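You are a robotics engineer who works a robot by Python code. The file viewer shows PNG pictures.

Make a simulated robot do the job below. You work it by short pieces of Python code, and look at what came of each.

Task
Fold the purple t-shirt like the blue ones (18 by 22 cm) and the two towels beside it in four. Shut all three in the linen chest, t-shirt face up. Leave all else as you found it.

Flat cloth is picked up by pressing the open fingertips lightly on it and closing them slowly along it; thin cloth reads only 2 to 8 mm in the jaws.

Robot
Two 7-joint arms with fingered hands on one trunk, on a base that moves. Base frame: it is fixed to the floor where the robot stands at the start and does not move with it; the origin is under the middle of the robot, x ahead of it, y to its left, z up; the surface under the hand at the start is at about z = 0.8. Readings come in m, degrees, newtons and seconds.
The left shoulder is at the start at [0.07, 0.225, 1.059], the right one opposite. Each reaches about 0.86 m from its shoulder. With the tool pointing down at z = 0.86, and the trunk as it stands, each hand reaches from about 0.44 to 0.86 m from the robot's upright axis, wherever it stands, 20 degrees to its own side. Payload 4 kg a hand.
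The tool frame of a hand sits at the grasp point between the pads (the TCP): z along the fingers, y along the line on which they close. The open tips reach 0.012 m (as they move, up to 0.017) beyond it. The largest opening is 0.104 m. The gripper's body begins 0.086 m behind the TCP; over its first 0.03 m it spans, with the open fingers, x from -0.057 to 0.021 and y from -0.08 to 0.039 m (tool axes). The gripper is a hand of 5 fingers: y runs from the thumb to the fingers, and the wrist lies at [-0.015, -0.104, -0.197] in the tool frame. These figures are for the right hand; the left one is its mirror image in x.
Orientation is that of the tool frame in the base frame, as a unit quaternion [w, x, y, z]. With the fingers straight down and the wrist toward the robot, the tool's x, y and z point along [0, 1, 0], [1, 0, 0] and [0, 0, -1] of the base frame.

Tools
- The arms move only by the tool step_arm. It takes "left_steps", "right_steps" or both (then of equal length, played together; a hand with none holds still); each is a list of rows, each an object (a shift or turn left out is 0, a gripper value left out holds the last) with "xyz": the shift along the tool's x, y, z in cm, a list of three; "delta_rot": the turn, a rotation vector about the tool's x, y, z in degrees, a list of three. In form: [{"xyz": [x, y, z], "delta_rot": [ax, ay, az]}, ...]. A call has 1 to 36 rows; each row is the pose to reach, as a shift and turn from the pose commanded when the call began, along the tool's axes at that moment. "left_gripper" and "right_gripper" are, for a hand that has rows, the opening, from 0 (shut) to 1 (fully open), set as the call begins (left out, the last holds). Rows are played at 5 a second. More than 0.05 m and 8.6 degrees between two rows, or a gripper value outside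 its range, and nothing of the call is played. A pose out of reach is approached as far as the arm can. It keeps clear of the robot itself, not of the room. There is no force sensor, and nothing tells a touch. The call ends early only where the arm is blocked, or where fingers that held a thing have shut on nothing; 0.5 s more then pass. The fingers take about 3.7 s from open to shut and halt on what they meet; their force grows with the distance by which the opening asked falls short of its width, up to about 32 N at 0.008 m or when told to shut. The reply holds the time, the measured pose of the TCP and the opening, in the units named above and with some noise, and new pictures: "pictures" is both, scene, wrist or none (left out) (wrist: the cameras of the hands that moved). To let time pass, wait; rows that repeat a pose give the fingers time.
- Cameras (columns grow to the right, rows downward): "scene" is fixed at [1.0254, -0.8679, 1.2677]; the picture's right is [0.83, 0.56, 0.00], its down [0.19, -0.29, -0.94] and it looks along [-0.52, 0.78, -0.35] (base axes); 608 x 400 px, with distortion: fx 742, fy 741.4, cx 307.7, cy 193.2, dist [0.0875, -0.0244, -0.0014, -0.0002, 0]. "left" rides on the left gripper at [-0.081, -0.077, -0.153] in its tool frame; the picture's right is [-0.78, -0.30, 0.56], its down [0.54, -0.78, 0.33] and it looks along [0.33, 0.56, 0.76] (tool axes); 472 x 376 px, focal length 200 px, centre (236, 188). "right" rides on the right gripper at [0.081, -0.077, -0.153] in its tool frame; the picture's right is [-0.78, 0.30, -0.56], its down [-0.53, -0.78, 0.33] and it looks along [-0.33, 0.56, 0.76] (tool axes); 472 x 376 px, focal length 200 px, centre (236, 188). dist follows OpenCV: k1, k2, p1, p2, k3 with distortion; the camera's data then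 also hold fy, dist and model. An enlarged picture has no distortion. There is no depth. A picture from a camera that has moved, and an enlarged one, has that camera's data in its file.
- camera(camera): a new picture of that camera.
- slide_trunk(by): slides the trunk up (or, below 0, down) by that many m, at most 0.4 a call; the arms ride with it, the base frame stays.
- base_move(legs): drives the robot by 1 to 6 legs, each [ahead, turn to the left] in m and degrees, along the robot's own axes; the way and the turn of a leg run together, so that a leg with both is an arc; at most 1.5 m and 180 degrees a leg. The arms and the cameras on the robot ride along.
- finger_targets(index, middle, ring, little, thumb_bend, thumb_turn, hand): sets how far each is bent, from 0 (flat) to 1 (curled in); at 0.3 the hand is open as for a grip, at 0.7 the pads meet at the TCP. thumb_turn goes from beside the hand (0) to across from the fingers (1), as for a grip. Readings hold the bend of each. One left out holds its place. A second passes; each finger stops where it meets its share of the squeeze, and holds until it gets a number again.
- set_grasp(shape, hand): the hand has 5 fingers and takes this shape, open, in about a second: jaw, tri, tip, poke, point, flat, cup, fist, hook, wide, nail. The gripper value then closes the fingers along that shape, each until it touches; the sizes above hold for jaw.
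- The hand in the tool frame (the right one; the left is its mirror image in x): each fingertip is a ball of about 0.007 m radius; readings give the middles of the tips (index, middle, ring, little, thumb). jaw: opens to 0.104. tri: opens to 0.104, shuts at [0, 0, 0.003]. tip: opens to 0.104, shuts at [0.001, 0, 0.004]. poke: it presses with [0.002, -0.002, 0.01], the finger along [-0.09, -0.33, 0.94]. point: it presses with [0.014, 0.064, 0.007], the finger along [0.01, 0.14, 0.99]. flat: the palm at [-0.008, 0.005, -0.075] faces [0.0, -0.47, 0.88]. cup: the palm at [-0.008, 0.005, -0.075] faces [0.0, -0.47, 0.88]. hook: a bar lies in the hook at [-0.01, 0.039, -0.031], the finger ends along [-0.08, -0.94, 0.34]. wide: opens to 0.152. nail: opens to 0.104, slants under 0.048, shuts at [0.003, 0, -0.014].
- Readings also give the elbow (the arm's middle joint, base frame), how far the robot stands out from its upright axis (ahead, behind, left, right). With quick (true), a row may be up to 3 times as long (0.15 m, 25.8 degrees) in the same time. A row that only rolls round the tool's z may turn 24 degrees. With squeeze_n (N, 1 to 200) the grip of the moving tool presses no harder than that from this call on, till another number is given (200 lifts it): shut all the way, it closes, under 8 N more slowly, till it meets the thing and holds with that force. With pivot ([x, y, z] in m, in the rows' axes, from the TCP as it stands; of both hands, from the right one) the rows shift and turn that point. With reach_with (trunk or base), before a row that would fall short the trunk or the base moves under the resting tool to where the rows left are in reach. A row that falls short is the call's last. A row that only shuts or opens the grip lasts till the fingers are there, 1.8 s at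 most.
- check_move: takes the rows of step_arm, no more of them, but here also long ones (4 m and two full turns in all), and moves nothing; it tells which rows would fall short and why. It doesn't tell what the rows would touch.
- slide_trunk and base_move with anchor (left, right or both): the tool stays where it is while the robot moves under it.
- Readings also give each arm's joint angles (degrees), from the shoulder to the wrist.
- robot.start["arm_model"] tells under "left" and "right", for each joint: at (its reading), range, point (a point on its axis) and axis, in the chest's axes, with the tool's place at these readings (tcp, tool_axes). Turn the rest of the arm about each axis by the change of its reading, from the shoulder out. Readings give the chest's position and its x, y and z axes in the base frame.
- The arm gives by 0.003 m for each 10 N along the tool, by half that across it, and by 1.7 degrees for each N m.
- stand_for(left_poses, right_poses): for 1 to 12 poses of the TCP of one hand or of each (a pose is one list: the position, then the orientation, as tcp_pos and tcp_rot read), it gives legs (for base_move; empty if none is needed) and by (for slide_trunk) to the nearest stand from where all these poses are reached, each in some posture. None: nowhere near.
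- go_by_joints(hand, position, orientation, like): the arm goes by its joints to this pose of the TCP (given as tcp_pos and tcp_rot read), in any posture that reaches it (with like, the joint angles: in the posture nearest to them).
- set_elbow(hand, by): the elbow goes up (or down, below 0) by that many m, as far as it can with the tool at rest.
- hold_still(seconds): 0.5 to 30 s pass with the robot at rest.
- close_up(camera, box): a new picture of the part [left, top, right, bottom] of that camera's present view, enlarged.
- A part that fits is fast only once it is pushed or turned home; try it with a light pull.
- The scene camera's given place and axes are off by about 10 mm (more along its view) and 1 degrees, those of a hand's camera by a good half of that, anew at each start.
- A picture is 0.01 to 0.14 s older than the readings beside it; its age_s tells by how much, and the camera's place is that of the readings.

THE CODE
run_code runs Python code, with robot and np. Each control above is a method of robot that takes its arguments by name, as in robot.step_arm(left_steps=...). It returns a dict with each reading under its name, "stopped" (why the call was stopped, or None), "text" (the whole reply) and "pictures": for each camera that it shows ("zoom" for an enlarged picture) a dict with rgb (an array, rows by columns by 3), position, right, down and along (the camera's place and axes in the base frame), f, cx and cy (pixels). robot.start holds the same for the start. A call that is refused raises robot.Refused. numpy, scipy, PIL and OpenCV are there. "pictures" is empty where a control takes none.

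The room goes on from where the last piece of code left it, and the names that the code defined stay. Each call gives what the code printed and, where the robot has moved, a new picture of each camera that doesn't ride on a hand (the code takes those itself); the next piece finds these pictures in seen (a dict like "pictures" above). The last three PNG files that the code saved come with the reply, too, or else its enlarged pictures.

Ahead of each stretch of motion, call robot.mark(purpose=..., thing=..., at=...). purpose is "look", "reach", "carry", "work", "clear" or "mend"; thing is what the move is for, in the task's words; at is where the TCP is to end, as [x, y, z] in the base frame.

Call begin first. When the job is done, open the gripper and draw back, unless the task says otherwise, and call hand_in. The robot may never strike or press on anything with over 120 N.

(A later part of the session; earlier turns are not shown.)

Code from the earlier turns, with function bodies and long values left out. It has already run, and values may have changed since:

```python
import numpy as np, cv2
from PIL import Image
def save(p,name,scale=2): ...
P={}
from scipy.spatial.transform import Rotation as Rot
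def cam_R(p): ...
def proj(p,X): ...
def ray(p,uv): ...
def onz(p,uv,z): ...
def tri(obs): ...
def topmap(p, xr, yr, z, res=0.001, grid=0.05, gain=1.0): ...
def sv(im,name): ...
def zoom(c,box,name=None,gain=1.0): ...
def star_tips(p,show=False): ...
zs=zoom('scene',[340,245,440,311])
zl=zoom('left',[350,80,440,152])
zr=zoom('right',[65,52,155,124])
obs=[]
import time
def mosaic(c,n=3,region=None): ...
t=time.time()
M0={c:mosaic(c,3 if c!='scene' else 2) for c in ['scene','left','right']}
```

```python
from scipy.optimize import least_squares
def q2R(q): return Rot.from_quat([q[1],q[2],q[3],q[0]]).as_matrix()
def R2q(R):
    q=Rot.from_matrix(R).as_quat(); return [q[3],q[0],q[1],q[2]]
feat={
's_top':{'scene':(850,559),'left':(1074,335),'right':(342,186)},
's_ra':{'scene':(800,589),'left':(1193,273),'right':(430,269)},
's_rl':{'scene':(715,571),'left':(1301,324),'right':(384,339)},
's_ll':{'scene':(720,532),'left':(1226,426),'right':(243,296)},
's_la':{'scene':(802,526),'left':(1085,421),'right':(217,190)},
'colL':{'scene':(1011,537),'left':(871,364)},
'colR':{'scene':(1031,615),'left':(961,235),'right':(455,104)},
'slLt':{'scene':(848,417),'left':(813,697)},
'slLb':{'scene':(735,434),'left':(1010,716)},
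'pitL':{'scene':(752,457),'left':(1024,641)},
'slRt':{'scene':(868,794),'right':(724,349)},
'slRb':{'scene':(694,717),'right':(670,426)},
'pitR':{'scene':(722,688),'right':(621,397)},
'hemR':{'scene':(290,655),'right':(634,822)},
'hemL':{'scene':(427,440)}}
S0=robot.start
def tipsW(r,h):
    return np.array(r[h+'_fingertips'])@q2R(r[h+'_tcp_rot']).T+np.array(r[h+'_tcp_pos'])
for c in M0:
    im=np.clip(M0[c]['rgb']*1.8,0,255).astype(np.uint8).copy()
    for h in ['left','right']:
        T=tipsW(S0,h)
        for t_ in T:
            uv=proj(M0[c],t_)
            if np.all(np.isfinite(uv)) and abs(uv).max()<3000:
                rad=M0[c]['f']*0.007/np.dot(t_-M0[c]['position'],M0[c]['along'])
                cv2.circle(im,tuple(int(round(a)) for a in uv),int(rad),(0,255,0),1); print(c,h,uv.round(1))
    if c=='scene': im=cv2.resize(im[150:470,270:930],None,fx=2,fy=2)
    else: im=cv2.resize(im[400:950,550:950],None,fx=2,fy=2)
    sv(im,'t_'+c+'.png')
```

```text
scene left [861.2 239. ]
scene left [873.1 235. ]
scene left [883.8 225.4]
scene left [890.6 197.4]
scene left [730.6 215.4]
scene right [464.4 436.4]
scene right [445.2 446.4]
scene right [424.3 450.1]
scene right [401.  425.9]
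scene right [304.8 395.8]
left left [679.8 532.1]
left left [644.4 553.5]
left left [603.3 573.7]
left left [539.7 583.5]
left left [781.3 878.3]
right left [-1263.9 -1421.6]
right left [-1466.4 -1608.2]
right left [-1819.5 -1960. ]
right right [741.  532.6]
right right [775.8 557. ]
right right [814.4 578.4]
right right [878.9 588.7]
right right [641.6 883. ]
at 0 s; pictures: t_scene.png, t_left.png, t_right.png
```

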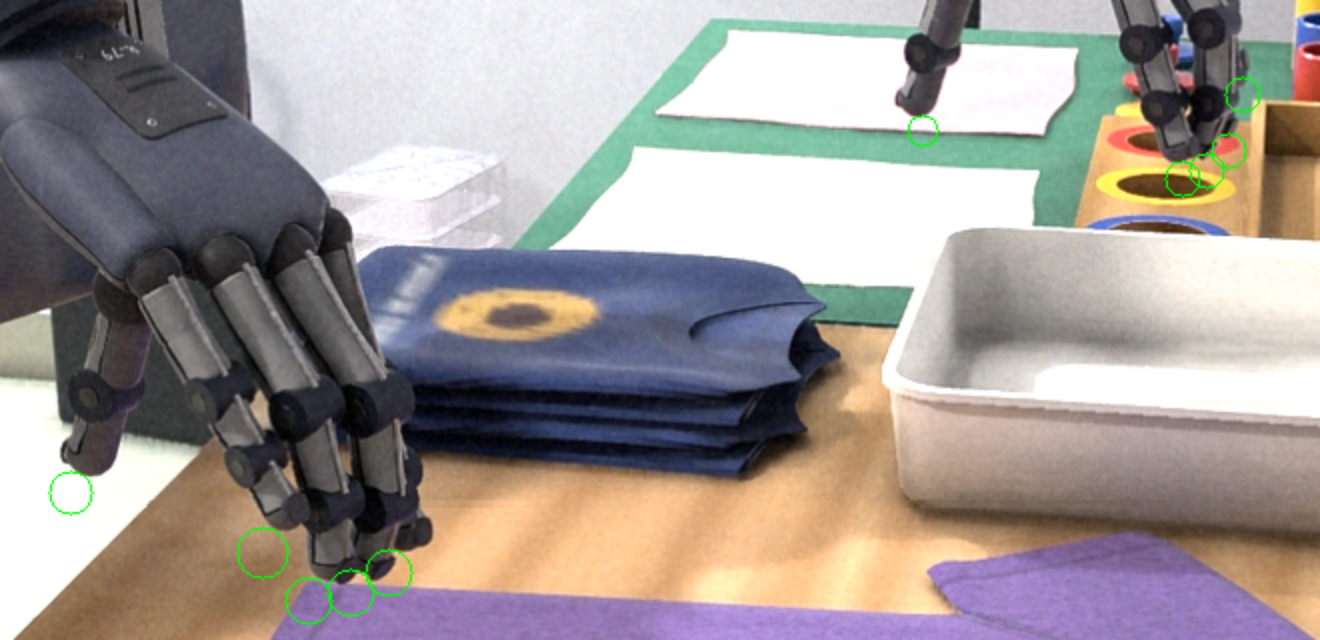

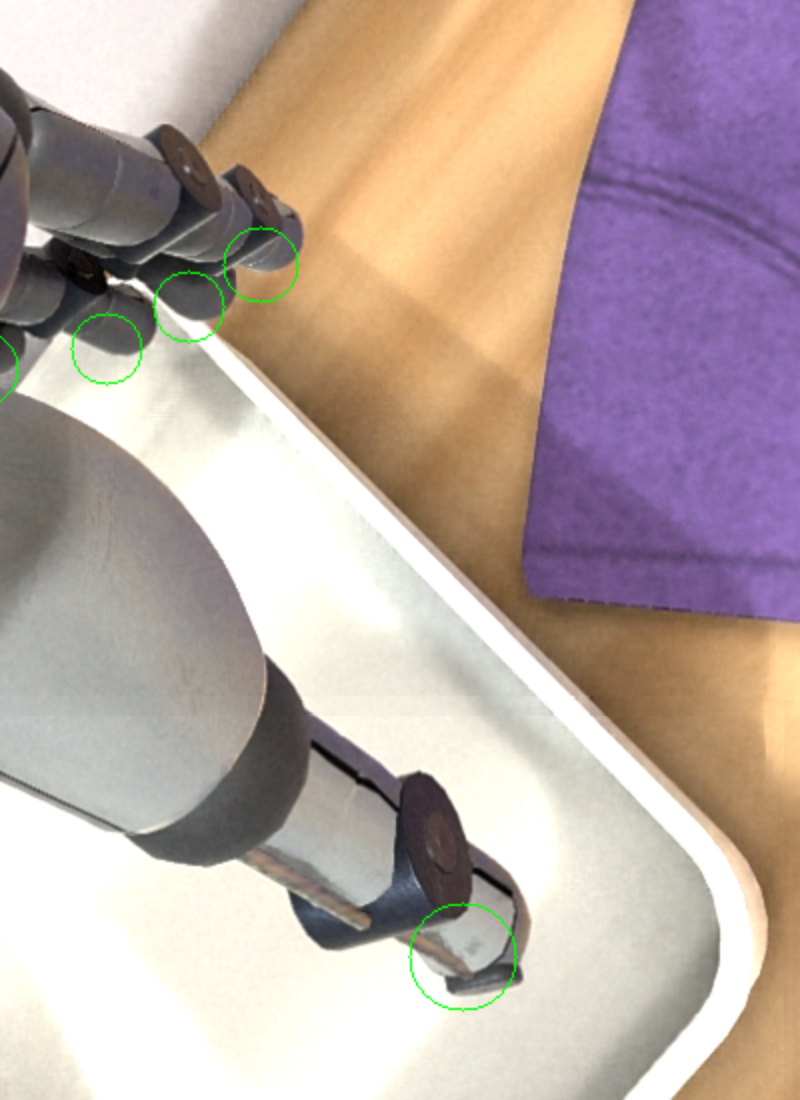

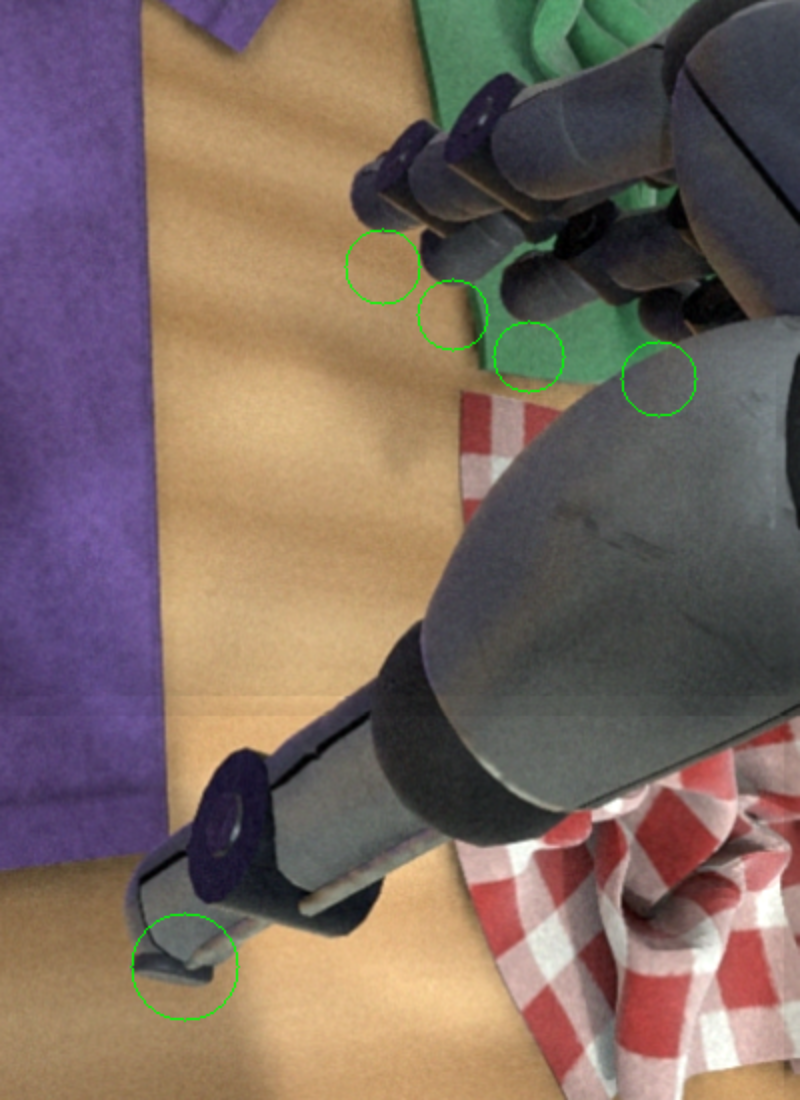

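```python
tipobs=[('scene','right',4,(315,376)),('scene','left',4,(728.5,197.5)),('scene','right',3,(413.5,404)),('scene','right',2,(436.5,429)),('scene','right',1,(457.5,425)),('scene','right',0,(476,414)),('scene','left',0,(859,221.5)),
('left','left',0,(683,518)),('left','left',1,(649,543.5)),('left','left',2,(610,560)),('left','left',4,(789,862)),
('right','right',0,(743,497.5)),('right','right',1,(777,524.5)),('right','right',2,(817.5,543)),('right','right',3,(886.5,552.5)),('right','right',4,(639,856))]
def corr(p,d):
    q=dict(p); R=cam_R(p)
    q['position']=p['position']+d[:3]@R
    R2=Rot.from_rotvec(d[3:6]).as_matrix()@R
    q['right'],q['down'],q['along']=R2
    return q
cams=['scene','left','right']; names=list(feat)
nomt={'right':np.array([[0.006,0.059,0.0035],[-0.011,0.059,0.004],[-0.028,0.0595,0],[-0.043,0.057,-0.019],[0,-0.059,0.002]])}
nomt['left']=nomt['right']*[-1,1,1]
def res(x):
    D={c:x[6*i:6*i+6] for i,c in enumerate(cams)}; zt=x[18]; X=x[19:].reshape(-1,3); r=[]
    C={c:corr(M0[c],D[c]) for c in cams}
    for c in cams:
        s=(0.008,0.012) if c=='scene' else (0.004,0.007)
        r+=list(D[c][:3]/s[0])+list(D[c][3:]/s[1])
    for k,n in enumerate(names):
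        for c,uv in feat[n].items(): r+=list((proj(C[c],X[k])-uv)/2.0)
        r.append((X[k,2]-zt)/(0.001 if n[0:2]=='s_' else 0.003))
    for c,h,i,uv in tipobs:
        T=nomt[h][i]@q2R(S0[h+'_tcp_rot']).T+np.array(S0[h+'_tcp_pos'])
        r+=list((proj(C[c],T)-uv)/(2.5 if c=='scene' else 5))
    return np.array(r)
x0=np.r_[np.zeros(18),0.815,np.concatenate([onz(M0['scene'],feat[n]['scene'],0.815) for n in names])]
sol=least_squares(res,x0,loss='soft_l1')
CAL={c:sol.x[6*i:6*i+6] for i,c in enumerate(cams)}
for c in cams: print(c,(CAL[c][:3]*1000).round(1),np.degrees(CAL[c][3:]).round(2))
print('z',sol.x[18],'rms',np.sqrt(np.mean(sol.fun**2)))
F={n:sol.x[19:].reshape(-1,3)[k] for k,n in enumerate(names)}
for n in F: print(n,F[n].round(4))
print('hem',np.linalg.norm(F['hemL']-F['hemR']),'pits',np.linalg.norm(F['pitL']-F['pitR']),'span',np.linalg.norm(F['slLt']-F['slRt']),'len',np.linalg.norm((F['hemL']+F['hemR']-F['colL']-F['colR'])/2))
ax=(F['colL']+F['colR']-F['hemL']-F['hemR']); print(np.degrees(np.arctan2(ax[1],ax[0])))
sc=corr(M0['scene'],CAL['scene']); rc=corr(M0['right'],CAL['right']); lc=corr(M0['left'],CAL['left'])
zt=sol.x[18]-0.006
e=[onz(sc,(0,744),zt),onz(sc,(370,374),zt),onz(rc,(607,1127),zt),onz(rc,(1145,945),zt)]; print('front',np.round(e,3))
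b=[onz(sc,(1213,598),zt),onz(sc,(1116,338),zt),onz(rc,(478,5),zt),onz(rc,(975,338),zt),onz(lc,(995,2),zt),onz(lc,(660,465),zt)]; print('back',np.round(b,3))
for E in (np.array(e),np.array(b)):
    k=np.polyfit(E[:,1],E[:,0],1); th=np.arctan(-k[0]); print(np.degrees(th),k[1]*np.cos(th))
print('chest bottom corner',onz(rc,(940,372),zt))
```

```text
scene [-13.2   2.1 -18.5] [ 0.65 -0.65  0.09]
left [-2.9  3.3 -1.8] [ 0.11 -0.2   0.  ]
right [-0.6  9.2  6.6] [ 0.73 -0.14  0.17]
z 0.8039831769358775 rms 0.5633795561286092
s_top [ 0.6717 -0.0545  0.8041]
s_ra [ 0.6618 -0.1122  0.8044]
s_rl [ 0.6037 -0.1205  0.8039]
s_ll [ 0.578 -0.068  0.804]
s_la [ 0.6206 -0.0268  0.804 ]
colL [0.7491 0.0413 0.8027]
colR [ 0.7952 -0.0534  0.8023]
slLt [0.5603 0.1792 0.8032]
slLb [0.5025 0.0883 0.8054]
pitL [0.5324 0.0628 0.8027]
slRt [ 0.7867 -0.2858  0.8031]
slRb [ 0.6786 -0.2764  0.8049]
pitR [ 0.6752 -0.2391  0.8027]
hemR [ 0.444  -0.3521  0.8037]
hemL [ 0.3017 -0.0558  0.804 ]
hem 0.3287130578038057 pits 0.3339079870570459 span 0.5171885711419467 len 0.4456189084715921
26.36017975843759
front [[ 0.371 -0.499  0.798]
 [ 0.151  0.044  0.798]
 [ 0.329 -0.392  0.798]
 [ 0.534 -0.876  0.798]]
back [[ 0.886  0.038  0.798]
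 [ 0.687  0.525  0.798]
 [ 0.907 -0.007  0.798]
 [ 1.137 -0.578  0.798]
 [ 0.985 -0.192  0.798]
 [ 0.806  0.223  0.798]]
22.56859487856838 0.15464355601671123
22.32706309799675 0.8342330610381757
chest bottom corner [ 1.0096994  -0.52589037  0.79798318]
at 0 s; pictures: none, as the robot has not moved
```

```python
TH=np.radians(22.4)
RT=Rot.from_euler('z',TH).as_matrix()   # table->base
def T2B(p): return np.asarray(p,float)@RT.T
def B2T(p): return np.asarray(p,float)@RT
ZT=0.80
for n in F: print(n,B2T(F[n]).round(3))
def cam(p,c): return corr(p,CAL[c])
def camT(p,c):
    q=corr(p,CAL[c])
    for k in ['position','right','down','along']: q[k]=B2T(q[k])
    return q
sT,rT,lT=[camT(M0[c],c) for c in ['scene','right','left']]
print('tub',onz(sT,(722,402),ZT).round(3),onz(sT,(1045,422),ZT).round(3),'blue',onz(sT,(480,375),ZT).round(3),onz(sT,(642,387),ZT).round(3))
c0=onz(rT,(940,372),ZT)
v=ray(rT,(1042,305)); t=np.dot(c0[:2]-rT['position'][:2],v[:2])/np.dot(v[:2],v[:2]); c1=rT['position']+t*v
print('chest',c0.round(3),c1.round(3),onz(rT,(1191,422),c1[2]).round(3),onz(rT,(1085,450),c1[2]).round(3),onz(rT,(1235,540),c1[2]).round(3))
ims=[topmap(p,(0.1,0.9),(-1.1,0.25),ZT+0.003,res=0.001,grid=0.1,gain=1.4) for p in (sT,rT)]
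sv(ims[0],'a.png'); sv(ims[1],'b.png')
AM=robot.start['arm_model']
def fk(h,q,full=False):
    m=AM[h]; R=np.eye(3); t=np.zeros(3); pts=[];axs=[]
    for i in range(7):
        a=np.array(m['axis'][i]);a=a/np.linalg.norm(a);p=np.array(m['point'][i])
        pts.append(R@p+t); axs.append(R@a)
        Ri=Rot.from_rotvec(a*np.radians(q[i]-m['at'][i])).as_matrix()
        t=t+R@(p-Ri@p); R=R@Ri
    P_=R@np.array(m['tcp'])+t; Rt=R@np.array(m['tool_axes']).T
    return (P_,Rt,np.array(pts),np.array(axs)) if full else (P_,Rt)
def ik(h,p,R,q0,it=60,margin=3):
    q=np.array(q0,float); rg=np.array(AM[h]['range']); lo=rg[:,0]+margin; hi=rg[:,1]-margin
    for k in range(it):
        P_,Rt,pts,axs=fk(h,q,True)
        e=np.r_[p-P_,0.3*Rot.from_matrix(R@Rt.T).as_rotvec()]
        J=np.r_[np.cross(axs,P_-pts).T,0.3*axs.T]
        Jp=J.T@np.linalg.inv(J@J.T+1e-4*np.eye(6))
        mid=(lo+hi)/2; g=-((q-mid)/((hi-lo)/2))**5*0.05
        dq=Jp@e+(np.eye(7)-Jp@J)@g*(k<it-10)
        dq*=min(1,0.3/max(abs(dq).max(),1e-9))
        q=np.clip(q+np.degrees(dq),lo,hi)
    P_,Rt,pts,axs=fk(h,q,True)
    return q,np.linalg.norm(p-P_),np.degrees(Rot.from_matrix(R@Rt.T).magnitude()),pts[3]
R0=np.array([[0,1,0],[1,0,0],[0,0,-1.]])
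def ori(yaw=0,tilt=0,side=0):
    """yaw about up; tilt>0: fingertips swing toward the fingers' side (+y tool), wrist lower; side: about tool y"""
    return Rot.from_euler('z',yaw,degrees=True).as_matrix()@R0@Rot.from_euler('x',-tilt,degrees=True).as_matrix()@Rot.from_euler('y',side,degrees=True).as_matrix()
print(ori(0,30)[:,2])
```

```text
s_top [ 0.6   -0.306  0.804]
s_ra [ 0.569 -0.356  0.804]
s_rl [ 0.512 -0.341  0.804]
s_ll [ 0.508 -0.283  0.804]
s_la [ 0.564 -0.261  0.804]
colL [ 0.708 -0.247  0.803]
colR [ 0.715 -0.352  0.802]
slLt [ 0.586 -0.048  0.803]
slLb [ 0.498 -0.11   0.805]
pitL [ 0.516 -0.145  0.803]
slRt [ 0.618 -0.564  0.803]
slRb [ 0.522 -0.514  0.805]
pitR [ 0.533 -0.478  0.803]
hemR [ 0.276 -0.495  0.804]
hemL [ 0.258 -0.167  0.804]
tub [ 0.478 -0.027  0.8  ] [ 0.749 -0.018  0.8  ] blue [ 0.256 -0.005  0.8  ] [ 0.405 -0.005  0.8  ]
chest [ 0.73  -0.867  0.8  ] [ 0.73  -0.868  0.916] [ 0.73  -1.225  0.916] [ 0.564 -0.867  0.916] [ 0.562 -1.22   0.916]
[ 0.5        0.        -0.8660254]
at 0 s; pictures: a.png, b.png
```

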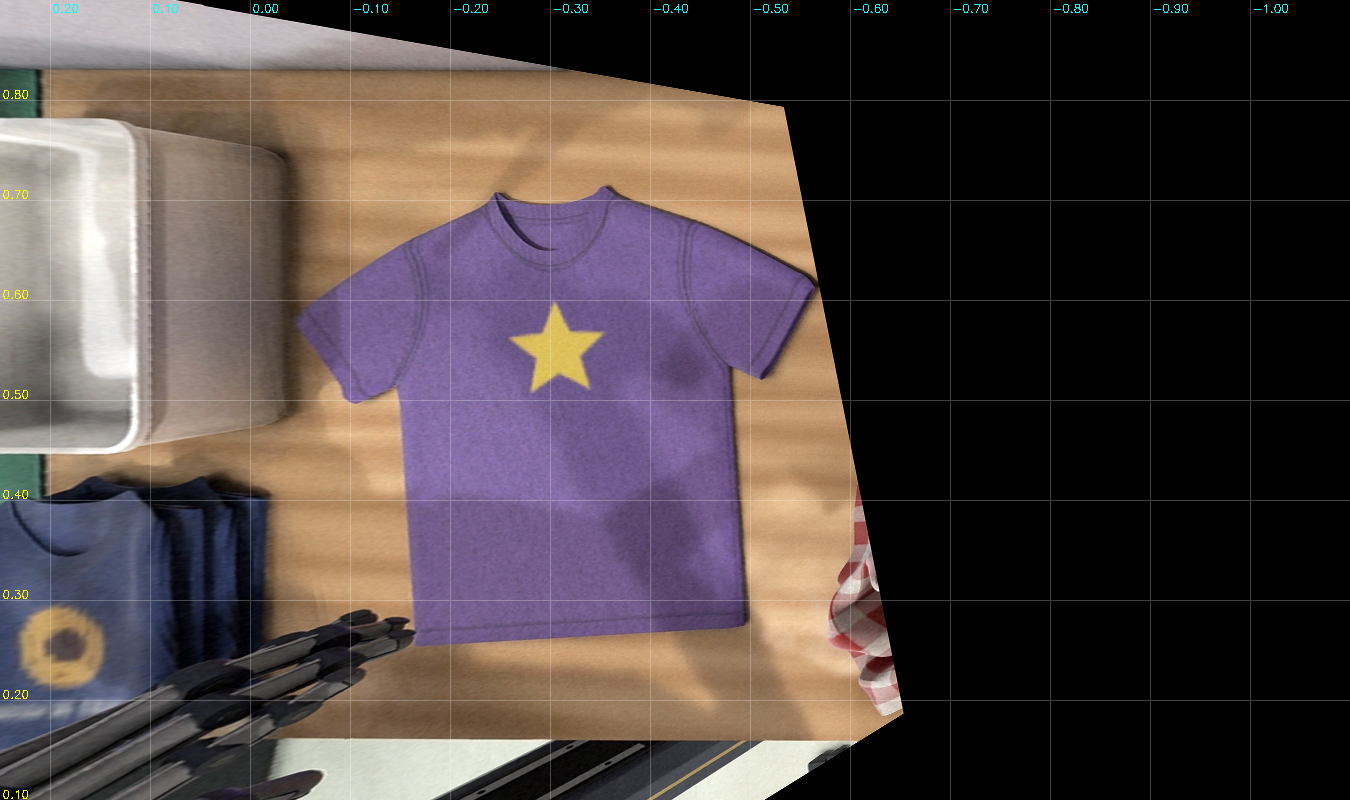

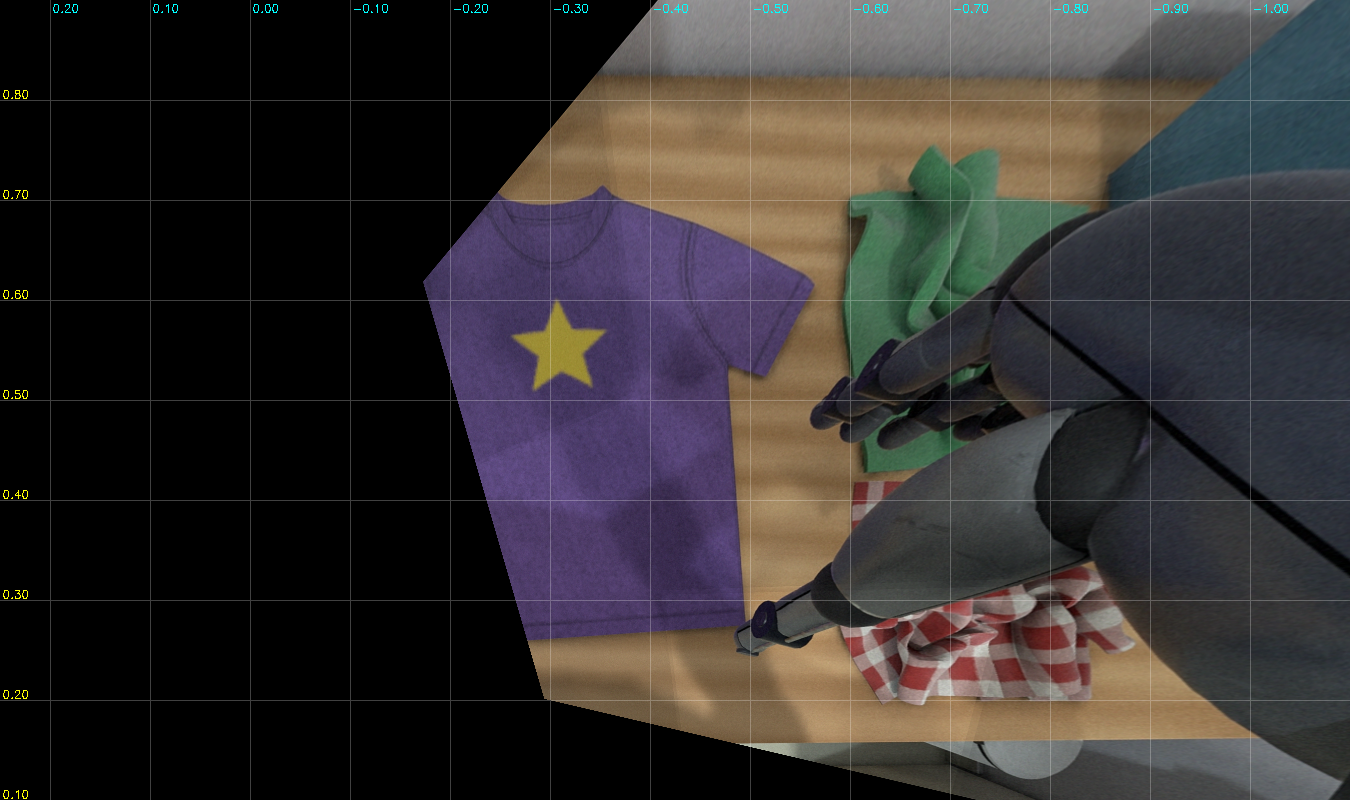

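```python
def to_chest(stand,p,R):
    a,l,hd,zc=stand; Rc=Rot.from_euler('z',hd,degrees=True).as_matrix()
    return Rc.T@(np.array(p)-[a,l,zc]),Rc.T@R
def track(h,stand,poses,q0,n=4,verbose=False):
    q=np.array(q0,float); worst=0; mm=99; prev=None; rg=np.array(AM[h]['range'])
    for p,R in poses:
        pc,Rc=to_chest(stand,p,R)
        q,ep,er,el=ik(h,pc,Rc,q,it=50)
        worst=max(worst,ep+er*0.003); m=min((q-rg[:,0]).min(),(rg[:,1]-q).min()); mm=min(mm,m)
        if verbose: print(h,np.round(p,2),q.round(),round(ep,3),round(er,1),'elbow',el.round(2))
    return worst,mm
qL=AM['left']['at']; qR=AM['right']['at']
LP=[([0.60,-0.535,0.812],ori(-90)),([0.60,-0.55,1.07],ori(-90,15)),([0.60,-0.56,1.33],ori(-90,30)),([0.60,-0.35,1.12],ori(-90,30)),([0.60,-0.12,0.98],ori(-90,20)),([0.60,-0.33,0.82],ori(-90))]
RP=[([0.29,-0.47,0.812],ori(90)),([0.29,-0.52,1.0],ori(90,15)),([0.29,-0.56,1.24],ori(90,30)),([0.29,-0.35,1.03],ori(90,15)),([0.29,-0.12,0.89],ori(90)),([0.29,-0.22,0.82],ori(90))]
t=time.time()
for hd in [0,-22]:
  for a in [-0.12,-0.06,0.0]:
    for l in [-0.2,-0.3,-0.4]:
        for zc in [1.06,1.2]:
            st=(a,l,hd,zc)
            print(st,np.round(track('left',st,LP,qL),3),np.round(track('right',st,RP,qR),3))
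print(time.time()-t)
```

```text
(-0.12, -0.2, 0, 1.06) [0.266 3.   ] [0.261 3.   ]
(-0.12, -0.2, 0, 1.2) [0.234 3.   ] [0.296 3.   ]
(-0.12, -0.3, 0, 1.06) [0.183 3.   ] [0.183 3.   ]
(-0.12, -0.3, 0, 1.2) [0.177 3.   ] [0.233 3.   ]
(-0.12, -0.4, 0, 1.06) [0.156 3.   ] [0.129 3.   ]
(-0.12, -0.4, 0, 1.2) [0.108 3.   ] [0.176 3.   ]
(-0.06, -0.2, 0, 1.06) [0.559 3.   ] [0.234 3.   ]
(-0.06, -0.2, 0, 1.2) [0.958 3.   ] [0.305 3.   ]
(-0.06, -0.3, 0, 1.06) [0.571 3.   ] [0.164 3.   ]
(-0.06, -0.3, 0, 1.2) [0.137 3.   ] [0.21 3.  ]
(-0.06, -0.4, 0, 1.06) [1.026 3.   ] [0.095 3.   ]
(-0.06, -0.4, 0, 1.2) [1.075 3.   ] [0.211 3.   ]
(0.0, -0.2, 0, 1.06) [0.294 3.   ] [0.261 3.   ]
(0.0, -0.2, 0, 1.2) [0.296 3.   ] [0.317 3.   ]
(0.0, -0.3, 0, 1.06) [0.159 3.   ] [0.149 3.   ]
(0.0, -0.3, 0, 1.2) [0.085 3.   ] [0.281 3.   ]
(0.0, -0.4, 0, 1.06) [0.896 3.   ] [0.045 3.   ]
(0.0, -0.4, 0, 1.2) [ 0.    11.615] [0.318 3.   ]
(-0.12, -0.2, -22, 1.06) [0.863 3.   ] [0.29 3.  ]
(-0.12, -0.2, -22, 1.2) [1.139 3.   ] [0.359 3.   ]
(-0.12, -0.3, -22, 1.06) [ 0.109 16.139] [0.215 3.   ]
(-0.12, -0.3, -22, 1.2) [1.146 3.   ] [0.267 3.   ]
(-0.12, -0.4, -22, 1.06) [1.351 3.   ] [0.315 3.   ]
(-0.12, -0.4, -22, 1.2) [0.966 3.   ] [0.331 3.   ]
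(-0.06, -0.2, -22, 1.06) [0.108 3.   ] [0.289 3.   ]
(-0.06, -0.2, -22, 1.2) [1.318 3.   ] [0.296 3.   ]
(-0.06, -0.3, -22, 1.06) [0.986 3.   ] [0.189 3.   ]
(-0.06, -0.3, -22, 1.2) [0.    7.323] [0.239 3.   ]
(-0.06, -0.4, -22, 1.06) [ 0.035 11.466] [0.238 3.   ]
(-0.06, -0.4, -22, 1.2) [ 0.   19.48] [0.25 3.  ]
(0.0, -0.2, -22, 1.06) [0.997 3.   ] [0.238 3.   ]
(0.0, -0.2, -22, 1.2) [0.011 8.734] [0.289 3.   ]
(0.0, -0.3, -22, 1.06) [0.999 3.   ] [0.167 3.   ]
(0.0, -0.3, -22, 1.2) [ 0.    36.011] [0.214 3.   ]
(0.0, -0.4, -22, 1.06) [ 0.    19.808] [0.189 3.   ]
(0.0, -0.4, -22, 1.2) [ 0.    29.968] [0.196 3.   ]
4.797847747802734
at 0 s; pictures: none, as the robot has not moved
```

```python
def rv(a,th):
    th=np.atleast_1d(th); return Rot.from_rotvec(th[:,None]*a[None]).as_matrix()
def sp1(a,u,v):
    u=u-np.outer(u@a,a) if u.ndim>1 else u-(u@a)*a
    v=v-np.outer(v@a,a) if v.ndim>1 else v-(v@a)*a
    return np.arctan2(np.cross(u,v)@a,(u*v).sum(-1))
def dec3(a1,a2,a3,R):
    # R=R1 R2 R3 ; two solutions
    q=R@a3; d=a1@a2
    al=(d*(a2@a3)-q@a1)/(d*d-1); be=(d*(q@a1)-a2@a3)/(d*d-1); cr=np.cross(a1,a2)
    g2=np.maximum(1-al**2-be**2-2*al*be*d,0)/(cr@cr); out=[]
    for s in (1,-1):
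        c=np.outer(al,a1)+be[:,None]*a2+s*np.sqrt(g2)[:,None]*cr
        t2=sp1(a2,a3,c); t1=sp1(a1,c,q)
        R3=np.transpose(rv(a1,t1)@rv(a2,t2),(0,2,1))@R
        u=np.cross(a3,a2); u/=np.linalg.norm(u)
        out.append(np.c_[t1,t2,sp1(a3,u,R3@u)])
    return out
GE={}
for h in ('left','right'):
    m=AM[h]; A=np.array(m['axis']); A/=np.linalg.norm(A,axis=1,keepdims=True); Pt=np.array(m['point'])
    GE[h]=dict(A=A,S=Pt[1],E=Pt[3],W=Pt[5],at=np.array(m['at']),rg=np.array(m['range']),Rt=np.array(m['tool_axes']).T,tcp=np.array(m['tcp']))
    g=GE[h]; g['wt']=g['Rt'].T@(g['W']-g['tcp'])
    g['q4']=np.linspace(2,144,600); g['w4']=rv(A[3],np.radians(g['q4']-g['at'][3]))@(g['W']-g['E'])+g['E']-g['S']; g['d4']=np.linalg.norm(g['w4'],axis=1)
    print(h,g['wt'].round(3),g['d4'].max(),g['d4'].min(),g['q4'][g['d4'].argmax()])
PSI=np.radians(np.arange(-180,180,6.))
def aik(h,p,R):
    g=GE[h]; A=g['A']; w=p+R@g['wt']-g['S']; d=np.linalg.norm(w); i0=g['d4'].argmax()
    if d>g['d4'].max()-0.003 or d<g['d4'].min(): return np.zeros((0,7)),np.zeros((0,3)),np.zeros(0)
    q4=np.interp(-d,-g['d4'][i0:],g['q4'][i0:]); R4=rv(A[3],np.radians(q4-g['at'][3]))[0]
    w0=R4@(g['W']-g['E'])+g['E']-g['S']; u=w0/np.linalg.norm(w0); v=w/d; c=np.cross(u,v)
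    Ra=Rot.from_rotvec(c/max(np.linalg.norm(c),1e-9)*np.arctan2(np.linalg.norm(c),u@v)).as_matrix()
    Rs=rv(v,PSI)@Ra; Rw=np.transpose(Rs@R4,(0,2,1))@R@g['Rt'].T
    El=Rs@(g['E']-g['S'])+g['S']; Q=[];EE=[]
    ws=dec3(A[4],A[5],A[6],Rw)
    for s in dec3(A[0],A[1],A[2],Rs):
        for w_ in ws:
            q=np.degrees(np.c_[s,np.zeros(len(s)),w_])+g['at']; q[:,3]=q4
            mid=g['rg'].mean(1); q=(q-mid+180)%360-180+mid; Q.append(q);EE.append(El)
    Q=np.concatenate(Q);EE=np.concatenate(EE)
    mg=np.minimum(Q-g['rg'][:,0],g['rg'][:,1]-Q).min(1); ok=mg>0
    return Q[ok],EE[ok],mg[ok]
def margin(h,p,R,zc=1.06,branch=True):
    Q,E,m=aik(h,p,R); sg=1 if h=='left' else -1
    ok=(E[:,2]+zc>0.9)&(E[:,1]*sg>0.12)&(E[:,2]<0.25)
    if branch: ok&=(Q[:,5]*sg<0)
    return (m[ok].max(),Q[ok][m[ok].argmax()],E[ok][m[ok].argmax()]) if ok.any() else (-1,None,None)
print(margin('left',*fk('left',qL)))
xs=np.arange(0.9,0.24,-0.05); ys=np.arange(0.3,-0.61,-0.1)
for zc in (1.06,1.2):
  for yaw in (0,45,90,135,-45):
    print('RIGHT zc',zc,'yaw',yaw,' y:',ys.round(1))
    for x in xs: print('%.2f'%x,' '.join('%3d'%m_ if m_>=0 else '  .' for m_ in [margin('right',np.array([x,y,0.812-zc]),ori(yaw),zc)[0] for y in ys]))
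```

```text
left [ 0.015 -0.104 -0.197] 0.6412632349919745 0.23665273862506334 7.215358931552587
right [-0.015 -0.104 -0.197] 0.6412940008819052 0.23659026452269136 7.215358931552587
(np.float64(27.85004259281982), array([109.12609957,  45.07880464, -89.21620407, 116.14995741,
        73.39439484, -84.94821247,  71.68194599]), array([0.30330056, 0.44461674, 0.08135226]))
RIGHT zc 1.06 yaw 0  y: [ 0.3  0.2  0.1 -0.  -0.1 -0.2 -0.3 -0.4 -0.5 -0.6]
0.90   .   .   .   .   .   .   .   .   .   .
0.85   .   .   .   .   .   .   .   .   .   .
0.80   .   .   .   .  17  14  19   .   .   .
0.75   .   .   .  22  38  34  19  23   .   .
0.70   .   .  12  31  43  43  32  17  31   .
0.65   .   .  19  36  40  42  38  21  26  36
0.60   .   .  23  38  37  39  42  28  25  38
0.55   .   .  25  38  32  29  31  30  23  37
0.50   .   8  26  31  22  18  21  29  24  36
0.45   .   8  24  22  12   8  11  20  25  35
0.40   .   .  21  15   3   .   2  12  27  35
0.35   .   .  17   8   .   .   .   5  21  36
0.30   .   .  12   2   .   .   .   .  16  36
0.25   .   .   .   .   .   .   .   .  13  34
RIGHT zc 1.06 yaw 45  y: [ 0.3  0.2  0.1 -0.  -0.1 -0.2 -0.3 -0.4 -0.5 -0.6]
0.90   .   .   .   .   .   .   .   .   .   .
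0.85   .   .   .   .   .   .   .   .   .   .
0.80   .   .   .   .   .   .   .   .   .   .
0.75   .   .   .  20  26  33   .   .   .   .
0.70   .   .   7  13  15  26  36  30   .   .
0.65   .   .   8   3   7  17  30  44  24   .
0.60   .  14  25  19   4   6  23  38  50   .
0.55   .  18  34  31  19   6  17  34  51  32
0.50   .  20  38  33  27   5  23  31  48  43
0.45   .  21  34  23  17  17  23  36  52  45
0.40   .  20  25  13   7   8  15  28  46  49
0.35   .  18  18   5   .   .   7  21  38  43
0.30   .  14  11   .   .   .   .  15  32  35
0.25   .   9   6   .   .   .   .  10  29  35
RIGHT zc 1.06 yaw 90  y: [ 0.3  0.2  0.1 -0.  -0.1 -0.2 -0.3 -0.4 -0.5 -0.6]
0.90   .   .   .   .   .   .   .   .   .   .
0.85   .   .   .   .   .   .   .   .   .   .
0.80   .   .   .   .   .   .   .   .   .   .
0.75   .   .   .   .   .   .   .   .   .   .
0.70   .   .   .   .   .   .   .   .   .   .
0.65   .   .  12  32  44  41  32   .   .   .
0.60   .   .  26  42  50  47  40  30   .   .
0.55   .  15  32  39  46  49  43  34  22   .
0.50   .  19  27  32  39  47  45  36  27   .
0.45   .  16  20  23  32  35  42  39  29  16
0.40   .  11  15  16  22  24  32  37  34  19
0.35   .   8   9   5  12  14  22  36  40  31
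0.30   .  20  19   8   2   5  14  28  39  33
0.25   .  20  12   .   .   .   6  21  35  33
RIGHT zc 1.06 yaw 135  y: [ 0.3  0.2  0.1 -0.  -0.1 -0.2 -0.3 -0.4 -0.5 -0.6]
0.90   .   .   .   .   .   .   .   .   .   .
0.85   .   .   .   .   .   .   .   .   .   .
0.80   .   .   .   .   .   .   .   .   .   .
0.75   .   .   .   .   .   .   .   .   .   .
0.70   .   .   .   .   .   .   .   .   .   .
0.65   .   .   .   .   .   .   .   .   .   .
0.60   .   .   .  17  23  19  10   .   .   .
0.55   .   .  14  31  32  27  21  12   .   .
0.50   .   .  24  39  36  32  24  17   8   .
0.45   .  10  29  44  39  36  27  20  15   .
0.40   .  15  32  45  39  37  28  20  19  12
0.35   .  17  34  34  27  27  30  28  27  18
0.30   .  17  34  24  17  16  22  33  30  25
0.25   .  16  28  15   7   6  13  25  31  28
RIGHT zc 1.06 yaw -45  y: [ 0.3  0.2  0.1 -0.  -0.1 -0.2 -0.3 -0.4 -0.5 -0.6]
0.90   .   .   .   .   .   .   .   .   .   .
0.85   .   .   .   .   .   .   .   .   .   .
0.80   .   .   .   .   .   .   .   .   .   .
0.75   .   .   .   .  20  36  44  42  22   .
0.70   .   .   .  13  30  37  40  42  44  26
0.65   .   .   .  21  31  34  37  38  41  43
0.60   .   .   .  23  29  30  34  36  39  45
0.55   .   .  10  24  27  27  30  35  37  43
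0.50   .   .  11  23  26  25  22  26  33  38
0.45   .   .   9  22  23  15  12  16  26  41
0.40   .   .   8  21  15   5   2   7  18  34
0.35   .   .   .  17   7   .   .   .  11  27
0.30   .   .   .  13   1   .   .   .   4  22
0.25   .   .   .   9   .   .   .   .   0  18
RIGHT zc 1.2 yaw 0  y: [ 0.3  0.2  0.1 -0.  -0.1 -0.2 -0.3 -0.4 -0.5 -0.6]
0.90   .   .   .   .   .   .   .   .   .   .
0.85   .   .   .   .   .   .   .   .   .   .
0.80   .   .   .   .   .   .   .   .   .   .
0.75   .   .   .   .  31  34  16  20   .   .
0.70   .   .   .  26  36  38  36  20  26   .
0.65   .   .  15  31  30  31  36  27  29   .
0.60   .   .  20  27  24  23  27  36  26  34
0.55   .   .  21  24  20  16  20  33  24  31
0.50   .   .  22  22  15  10  14  28  23  30
0.45   .   8  21  20  11   4  10  24  24  30
0.40   .   6  19  18   8   .   6  21  32  46
0.35   .   .  18  16   5   .   4  16  31  45
0.30   .   .  13  14   3   .   1  11  27  40
0.25   .   .   9  11   .   .   .   8  24  36
RIGHT zc 1.2 yaw 45  y: [ 0.3  0.2  0.1 -0.  -0.1 -0.2 -0.3 -0.4 -0.5 -0.6]
0.90   .   .   .   .   .   .   .   .   .   .
0.85   .   .   .   .   .   .   .   .   .   .
0.80   .   .   .   .   .   .   .   .   .   .
0.75   .   .   .   .   .   .   .   .   .   .
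0.70   .   .   .  19  25  36  35   .   .   .
0.65   .   .   7  12  19  30  40  41   .   .
0.60   .  10  25  25  17  26  37  51  35   .
0.55   .  16  32  35  27  24  33  46  54   .
0.50   .  19  28  26  31  21  31  43  65  35
0.45   .  19  20  18  24  25  30  41  63  51
0.40   .  18  14  11  17  19  26  38  47  61
0.35   .  15  10   4  10  11  18  31  48  53
0.30   .  12   7   .   3   4  12  25  43  48
0.25   .   8   7   .   .   .   7  21  38  43
RIGHT zc 1.2 yaw 90  y: [ 0.3  0.2  0.1 -0.  -0.1 -0.2 -0.3 -0.4 -0.5 -0.6]
0.90   .   .   .   .   .   .   .   .   .   .
0.85   .   .   .   .   .   .   .   .   .   .
0.80   .   .   .   .   .   .   .   .   .   .
0.75   .   .   .   .   .   .   .   .   .   .
0.70   .   .   .   .   .   .   .   .   .   .
0.65   .   .   .  19  30  26   .   .   .   .
0.60   .   .  20  36  49  52  43   .   .   .
0.55   .   9  29  44  54  57  52  41   .   .
0.50   .  17  30  38  46  56  54  46  35   .
0.45   .  18  28  34  40  44  52  49  40   .
0.40   .  16  26  31  32  34  41  53  42  28
0.35   .  15  20  26  23  25  32  45  45  33
0.30   .  18  26  19  14  16  24  38  52  36
0.25   .  21  22  12   7   9  18  31  47  42
RIGHT zc 1.2 yaw 135  y: [ 0.3  0.2  0.1 -0.  -0.1 -0.2 -0.3 -0.4 -0.5 -0.6]
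0.90   .   .   .   .   .   .   .   .   .   .
0.85   .   .   .   .   .   .   .   .   .   .
0.80   .   .   .   .   .   .   .   .   .   .
0.75   .   .   .   .   .   .   .   .   .   .
0.70   .   .   .   .   .   .   .   .   .   .
0.65   .   .   .   .   .   .   .   .   .   .
0.60   .   .   .   .   .   .   .   .   .   .
0.55   .   .   .  26  36  32  27   .   .   .
0.50   .   .  18  35  41  38  33  25   .   .
0.45   .   .  25  42  44  41  36  30  22   .
0.40   .  11  30  46  48  43  37  32  26  15
0.35   .  15  32  43  37  37  42  35  28  21
0.30   .  17  34  34  27  27  32  35  28  23
0.25   .  17  34  25  19  18  23  34  34  26
RIGHT zc 1.2 yaw -45  y: [ 0.3  0.2  0.1 -0.  -0.1 -0.2 -0.3 -0.4 -0.5 -0.6]
0.90   .   .   .   .   .   .   .   .   .   .
0.85   .   .   .   .   .   .   .   .   .   .
0.80   .   .   .   .   .   .   .   .   .   .
0.75   .   .   .   .   .  24  30  20   .   .
0.70   .   .   .   .  26  37  37  38  37   .
0.65   .   .   .  16  32  34  32  33  36  37
0.60   .   .   .  22  33  30  28  28  31  41
0.55   .   .   8  23  29  28  24  23  25  35
0.50   .   .  10  23  26  26  21  18  21  29
0.45   .   .  10  21  23  24  17  13  15  24
0.40   .   .   8  19  19  17  12   8  10  19
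0.35   .   .   4  15  16   9   6   1   5  17
0.30   .   .   .  12  13   3   0   .   3  17
0.25   .   .   .   9   9   .   .   .   5  18
at 0 s; pictures: none, as the robot has not moved
```

```python
from scipy.spatial.transform import Slerp
from scipy.interpolate import PchipInterpolator
HS=('left','right')
LAST=dict(robot.start); CMD={}
def meas(h,r=None):
    r=r or LAST
    return B2T(r[h+'_tcp_pos']),RT.T@q2R(r[h+'_tcp_rot'])
def sync(hs=HS):
    for h in hs: CMD[h]=meas(h)
sync()
def stand(r=None):
    r=r or LAST; c=B2T(r['chest position']); ax=B2T(r['chest axes'][0])
    return (c[0],c[1],np.degrees(np.arctan2(ax[1],ax[0])),c[2])
def rep(r,hs=HS):
    global LAST
    LAST={**LAST,**r}
    print('t=%.1f'%r['clock'],'stopped:',r['stopped'],'stand',np.round(stand(),3))
    for h in hs:
        p,R=meas(h)
        print('  ',h,p.round(4),'err mm',((p-CMD[h][0])*1000).round(1),'deg %.1f'%np.degrees(Rot.from_matrix(R@CMD[h][1].T).magnitude()),'w',LAST[h+'_grip_width'],'q',np.round(LAST[h+'_joint angles']).astype(int))
def arc_end(st,legs):
    a,l,hd=st[:3]
    for s,ph in legs:
        c=s*np.sinc(np.radians(ph)/2/np.pi); d=np.radians(hd+ph/2); a+=c*np.cos(d); l+=c*np.sin(d); hd+=ph
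    return np.array([a,l,hd])
def chestpose(r=None):
    r=r or LAST; return B2T(r['chest position']),RT.T@np.array(r['chest axes']).T
def drive(legs,**k):
    global LAST
    r=robot.base_move(legs=[[float(a),float(b)] for a,b in legs],**k); LAST={**LAST,**r}; sync(); rep(r); return r
def trunk(by,**k):
    global LAST
    r=robot.slide_trunk(by=float(by),**k); LAST={**LAST,**r}; sync(); rep(r); return r
def mark(purpose,thing,atT): robot.mark(purpose=purpose,thing=thing,at=[float(x) for x in T2B(atT)])
for st in [(-0.10,-0.31,-25,1.06),(-0.10,-0.31,-25,1.2),(-0.08,-0.29,-28,1.2),(-0.08,-0.29,-28,1.15),(-0.10,-0.28,-30,1.15)]:
    o=[]
    for h,p,R in [('left',[0.60,-0.54,0.812],ori(-72)),('right',[0.295,-0.47,0.812],ori(-87))]:
        m_=margin(h,*to_chest(st,p,R),st[3]); o.append((round(m_[0]),None if m_[1] is None else m_[1].round(),None if m_[1] is None else m_[2].round(2)))
    print(st,o)
s0=stand()
f=lambda x: arc_end(s0,[[x[0],0],[0.07,-58],[x[1],0],[0.07,x[2]]])-[-0.09,-0.29,-28]
x=least_squares(f,[-0.2,0.3,55]).x; print(x)
```

```text
(-0.1, -0.31, -25, 1.06) [(40, array([ 86.,  17., -92.,  45., 104., -50., -24.]), array([ 0.39,  0.3 , -0.02])), (16, array([ 106.,   -6., -113.,   99.,  -88.,   99.,  -18.]), array([ 0.39, -0.17,  0.08]))]
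(-0.1, -0.31, -25, 1.2) [(23, array([ 61.,   1., -28.,  25.,  50., -56., -46.]), array([ 0.37,  0.22, -0.14])), (15, array([  85.,   -8., -120.,   90., -106.,   96.,  -15.]), array([ 0.39, -0.16, -0.04]))]
(-0.08, -0.29, -28, 1.2) [(38, array([ 70.,  15., -83.,  40.,  93., -42., -28.]), array([ 0.37,  0.29, -0.11])), (16, array([  86.,   -7., -121.,   93., -107.,   96.,  -15.]), array([ 0.39, -0.17, -0.03]))]
(-0.08, -0.29, -28, 1.15) [(42, array([ 77.,  19., -91.,  48.,  97., -42., -21.]), array([ 0.38,  0.31, -0.07])), (16, array([  91.,   -6., -116.,   98., -103.,   99.,  -15.]), array([ 0.4 , -0.17, -0.  ]))]
(-0.1, -0.28, -30, 1.15) [(38, array([ 67.,  15., -59.,  40.,  74., -54., -28.]), array([ 0.37,  0.29, -0.12])), (16, array([  90.,   -7., -115.,   93., -105.,   99.,  -21.]), array([ 0.4 , -0.17, -0.01]))]
[-0.23532259  0.27615627 52.4       ]
at 0 s; pictures: none, as the robot has not moved
```

```python
mark('reach','purple t-shirt',[0.445,-0.50,0.95])
r=drive([[x[0],0],[0.07,-58],[x[1],0],[0.07,x[2]]])
print(r['text'])
for c in HS:
    p=robot.camera(camera=c)['pictures'][c]; save(p,c+'.png')
```

```text
t=8.6 stopped: None stand [ -0.091  -0.293 -27.765   1.059]
   left [ 0.4358 -0.4087  0.9858] err mm [0. 0. 0.] deg 0.0 w 0.1037 q [  89   42  -65  116   64 -100   66]
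   right [ 0.1935 -0.7629  0.9556] err mm [0. 0. 0.] deg 0.0 w 0.1037 q [  55   60  -27  128 -116  102 -134]
clock: 8.6
left_tcp_pos: [0.5587, -0.2118, 0.9858]
left_tcp_rot: [0.0, 0.74, 0.673, 0.0]
left_grip_width: 0.1037
left_shape: jaw
left_bend: [0.3, 0.3, 0.3, 0.3, 0.3, 0.97]
left_fingertips: [[-0.0063, 0.057, 0.0037], [0.0107, 0.059, 0.004], [0.0283, 0.0596, 0.0001], [0.0431, 0.0574, -0.0186], [-0.0005, -0.059, 0.0026]]
left_joint angles: [89.1, 41.8, -65.1, 116.1, 64.3, -99.6, 66.0]
left_elbow: [0.395, 0.093, 1.064]
right_tcp_pos: [0.4696, -0.6316, 0.9556]
right_tcp_rot: [0.0, 0.74, 0.673, 0.0]
right_grip_width: 0.1037
right_shape: jaw
right_bend: [0.3, 0.3, 0.3, 0.3, 0.3, 0.97]
right_fingertips: [[0.0063, 0.0585, 0.0035], [-0.0108, 0.0589, 0.0035], [-0.0276, 0.0585, -0.0001], [-0.0427, 0.0564, -0.0188], [0.0002, -0.0587, 0.002]]
right_joint angles: [54.9, 60.4, -27.4, 127.6, -116.5, 101.7, -133.5]
right_elbow: [0.199, -0.832, 0.976]
trunk travel left (down, up): [-0.554, 0.386]
robot x, y, heading: [0.0313, -0.3054, -5.6]
stands out: [0.6, 0.27, 0.51, 0.59]
chest position: [0.028, -0.3057, 1.0592]
chest axes: [[0.9956, -0.0935, -0.0004], [0.0935, 0.9956, -0.0002], [0.0004, 0.0001, 1.0]]
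at 9 s; pictures: scene, left.png, right.png
```

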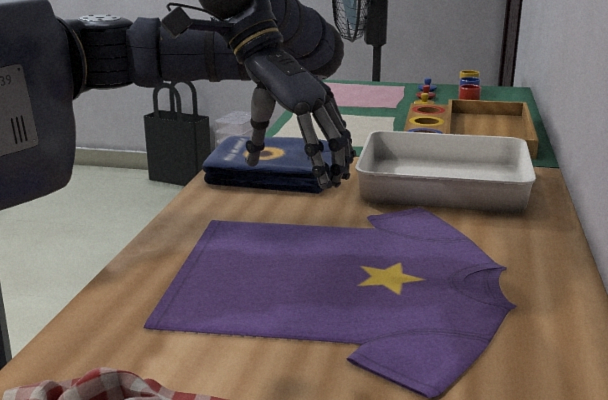

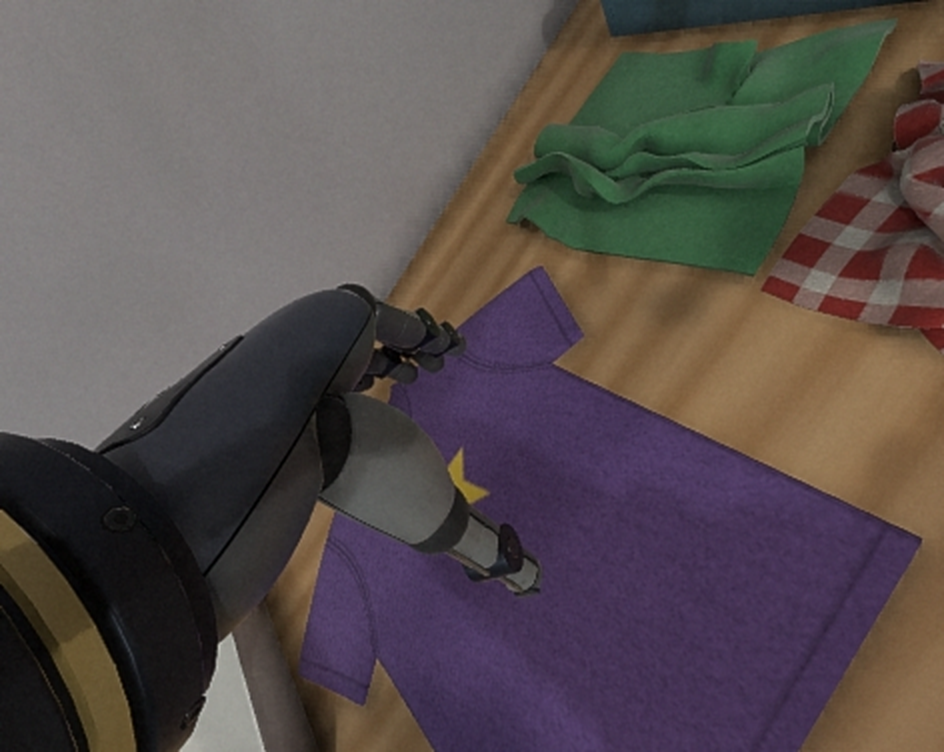

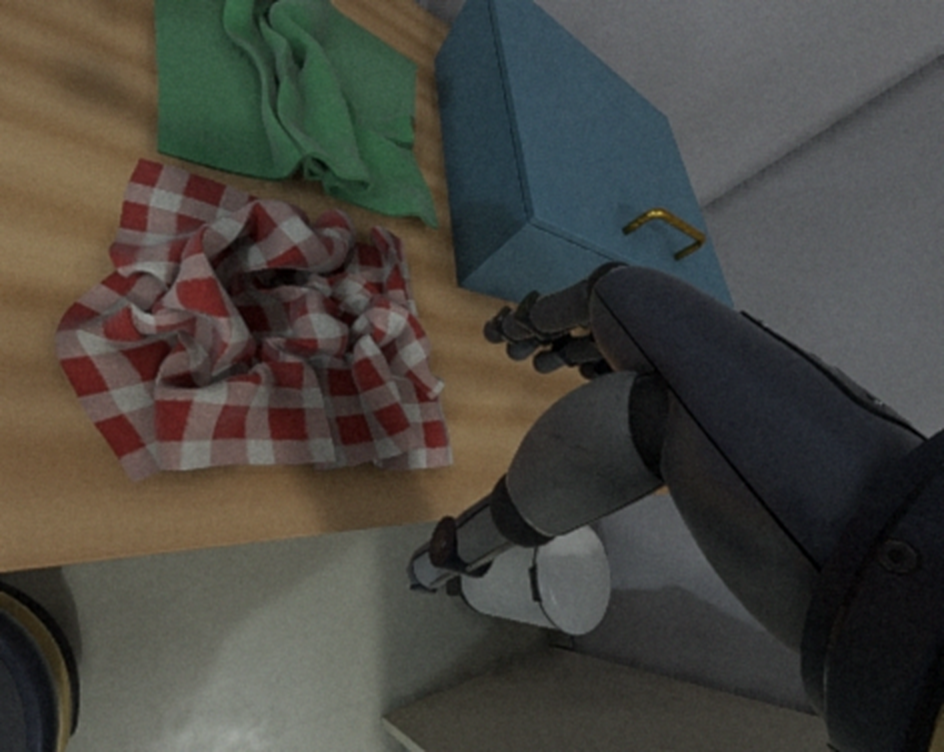

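```python
M1={c:mosaic(c,3 if c!='scene' else 2) for c in ['scene','left','right']}
S1=dict(LAST)
for c in ['left','right']: sv(np.clip(M1[c]['rgb']*1.4,0,255).astype(np.uint8),'m_'+c+'.png')
ims=[topmap(camT(M1[c],c),(0.1,0.85),(-1.0,-0.35),ZT+0.003,res=0.001,grid=0.1,gain=1.4) for c in HS]
sv(np.hstack(ims),'a.png')
```

```text
at 9 s; pictures: m_left.png, m_right.png, a.png
```

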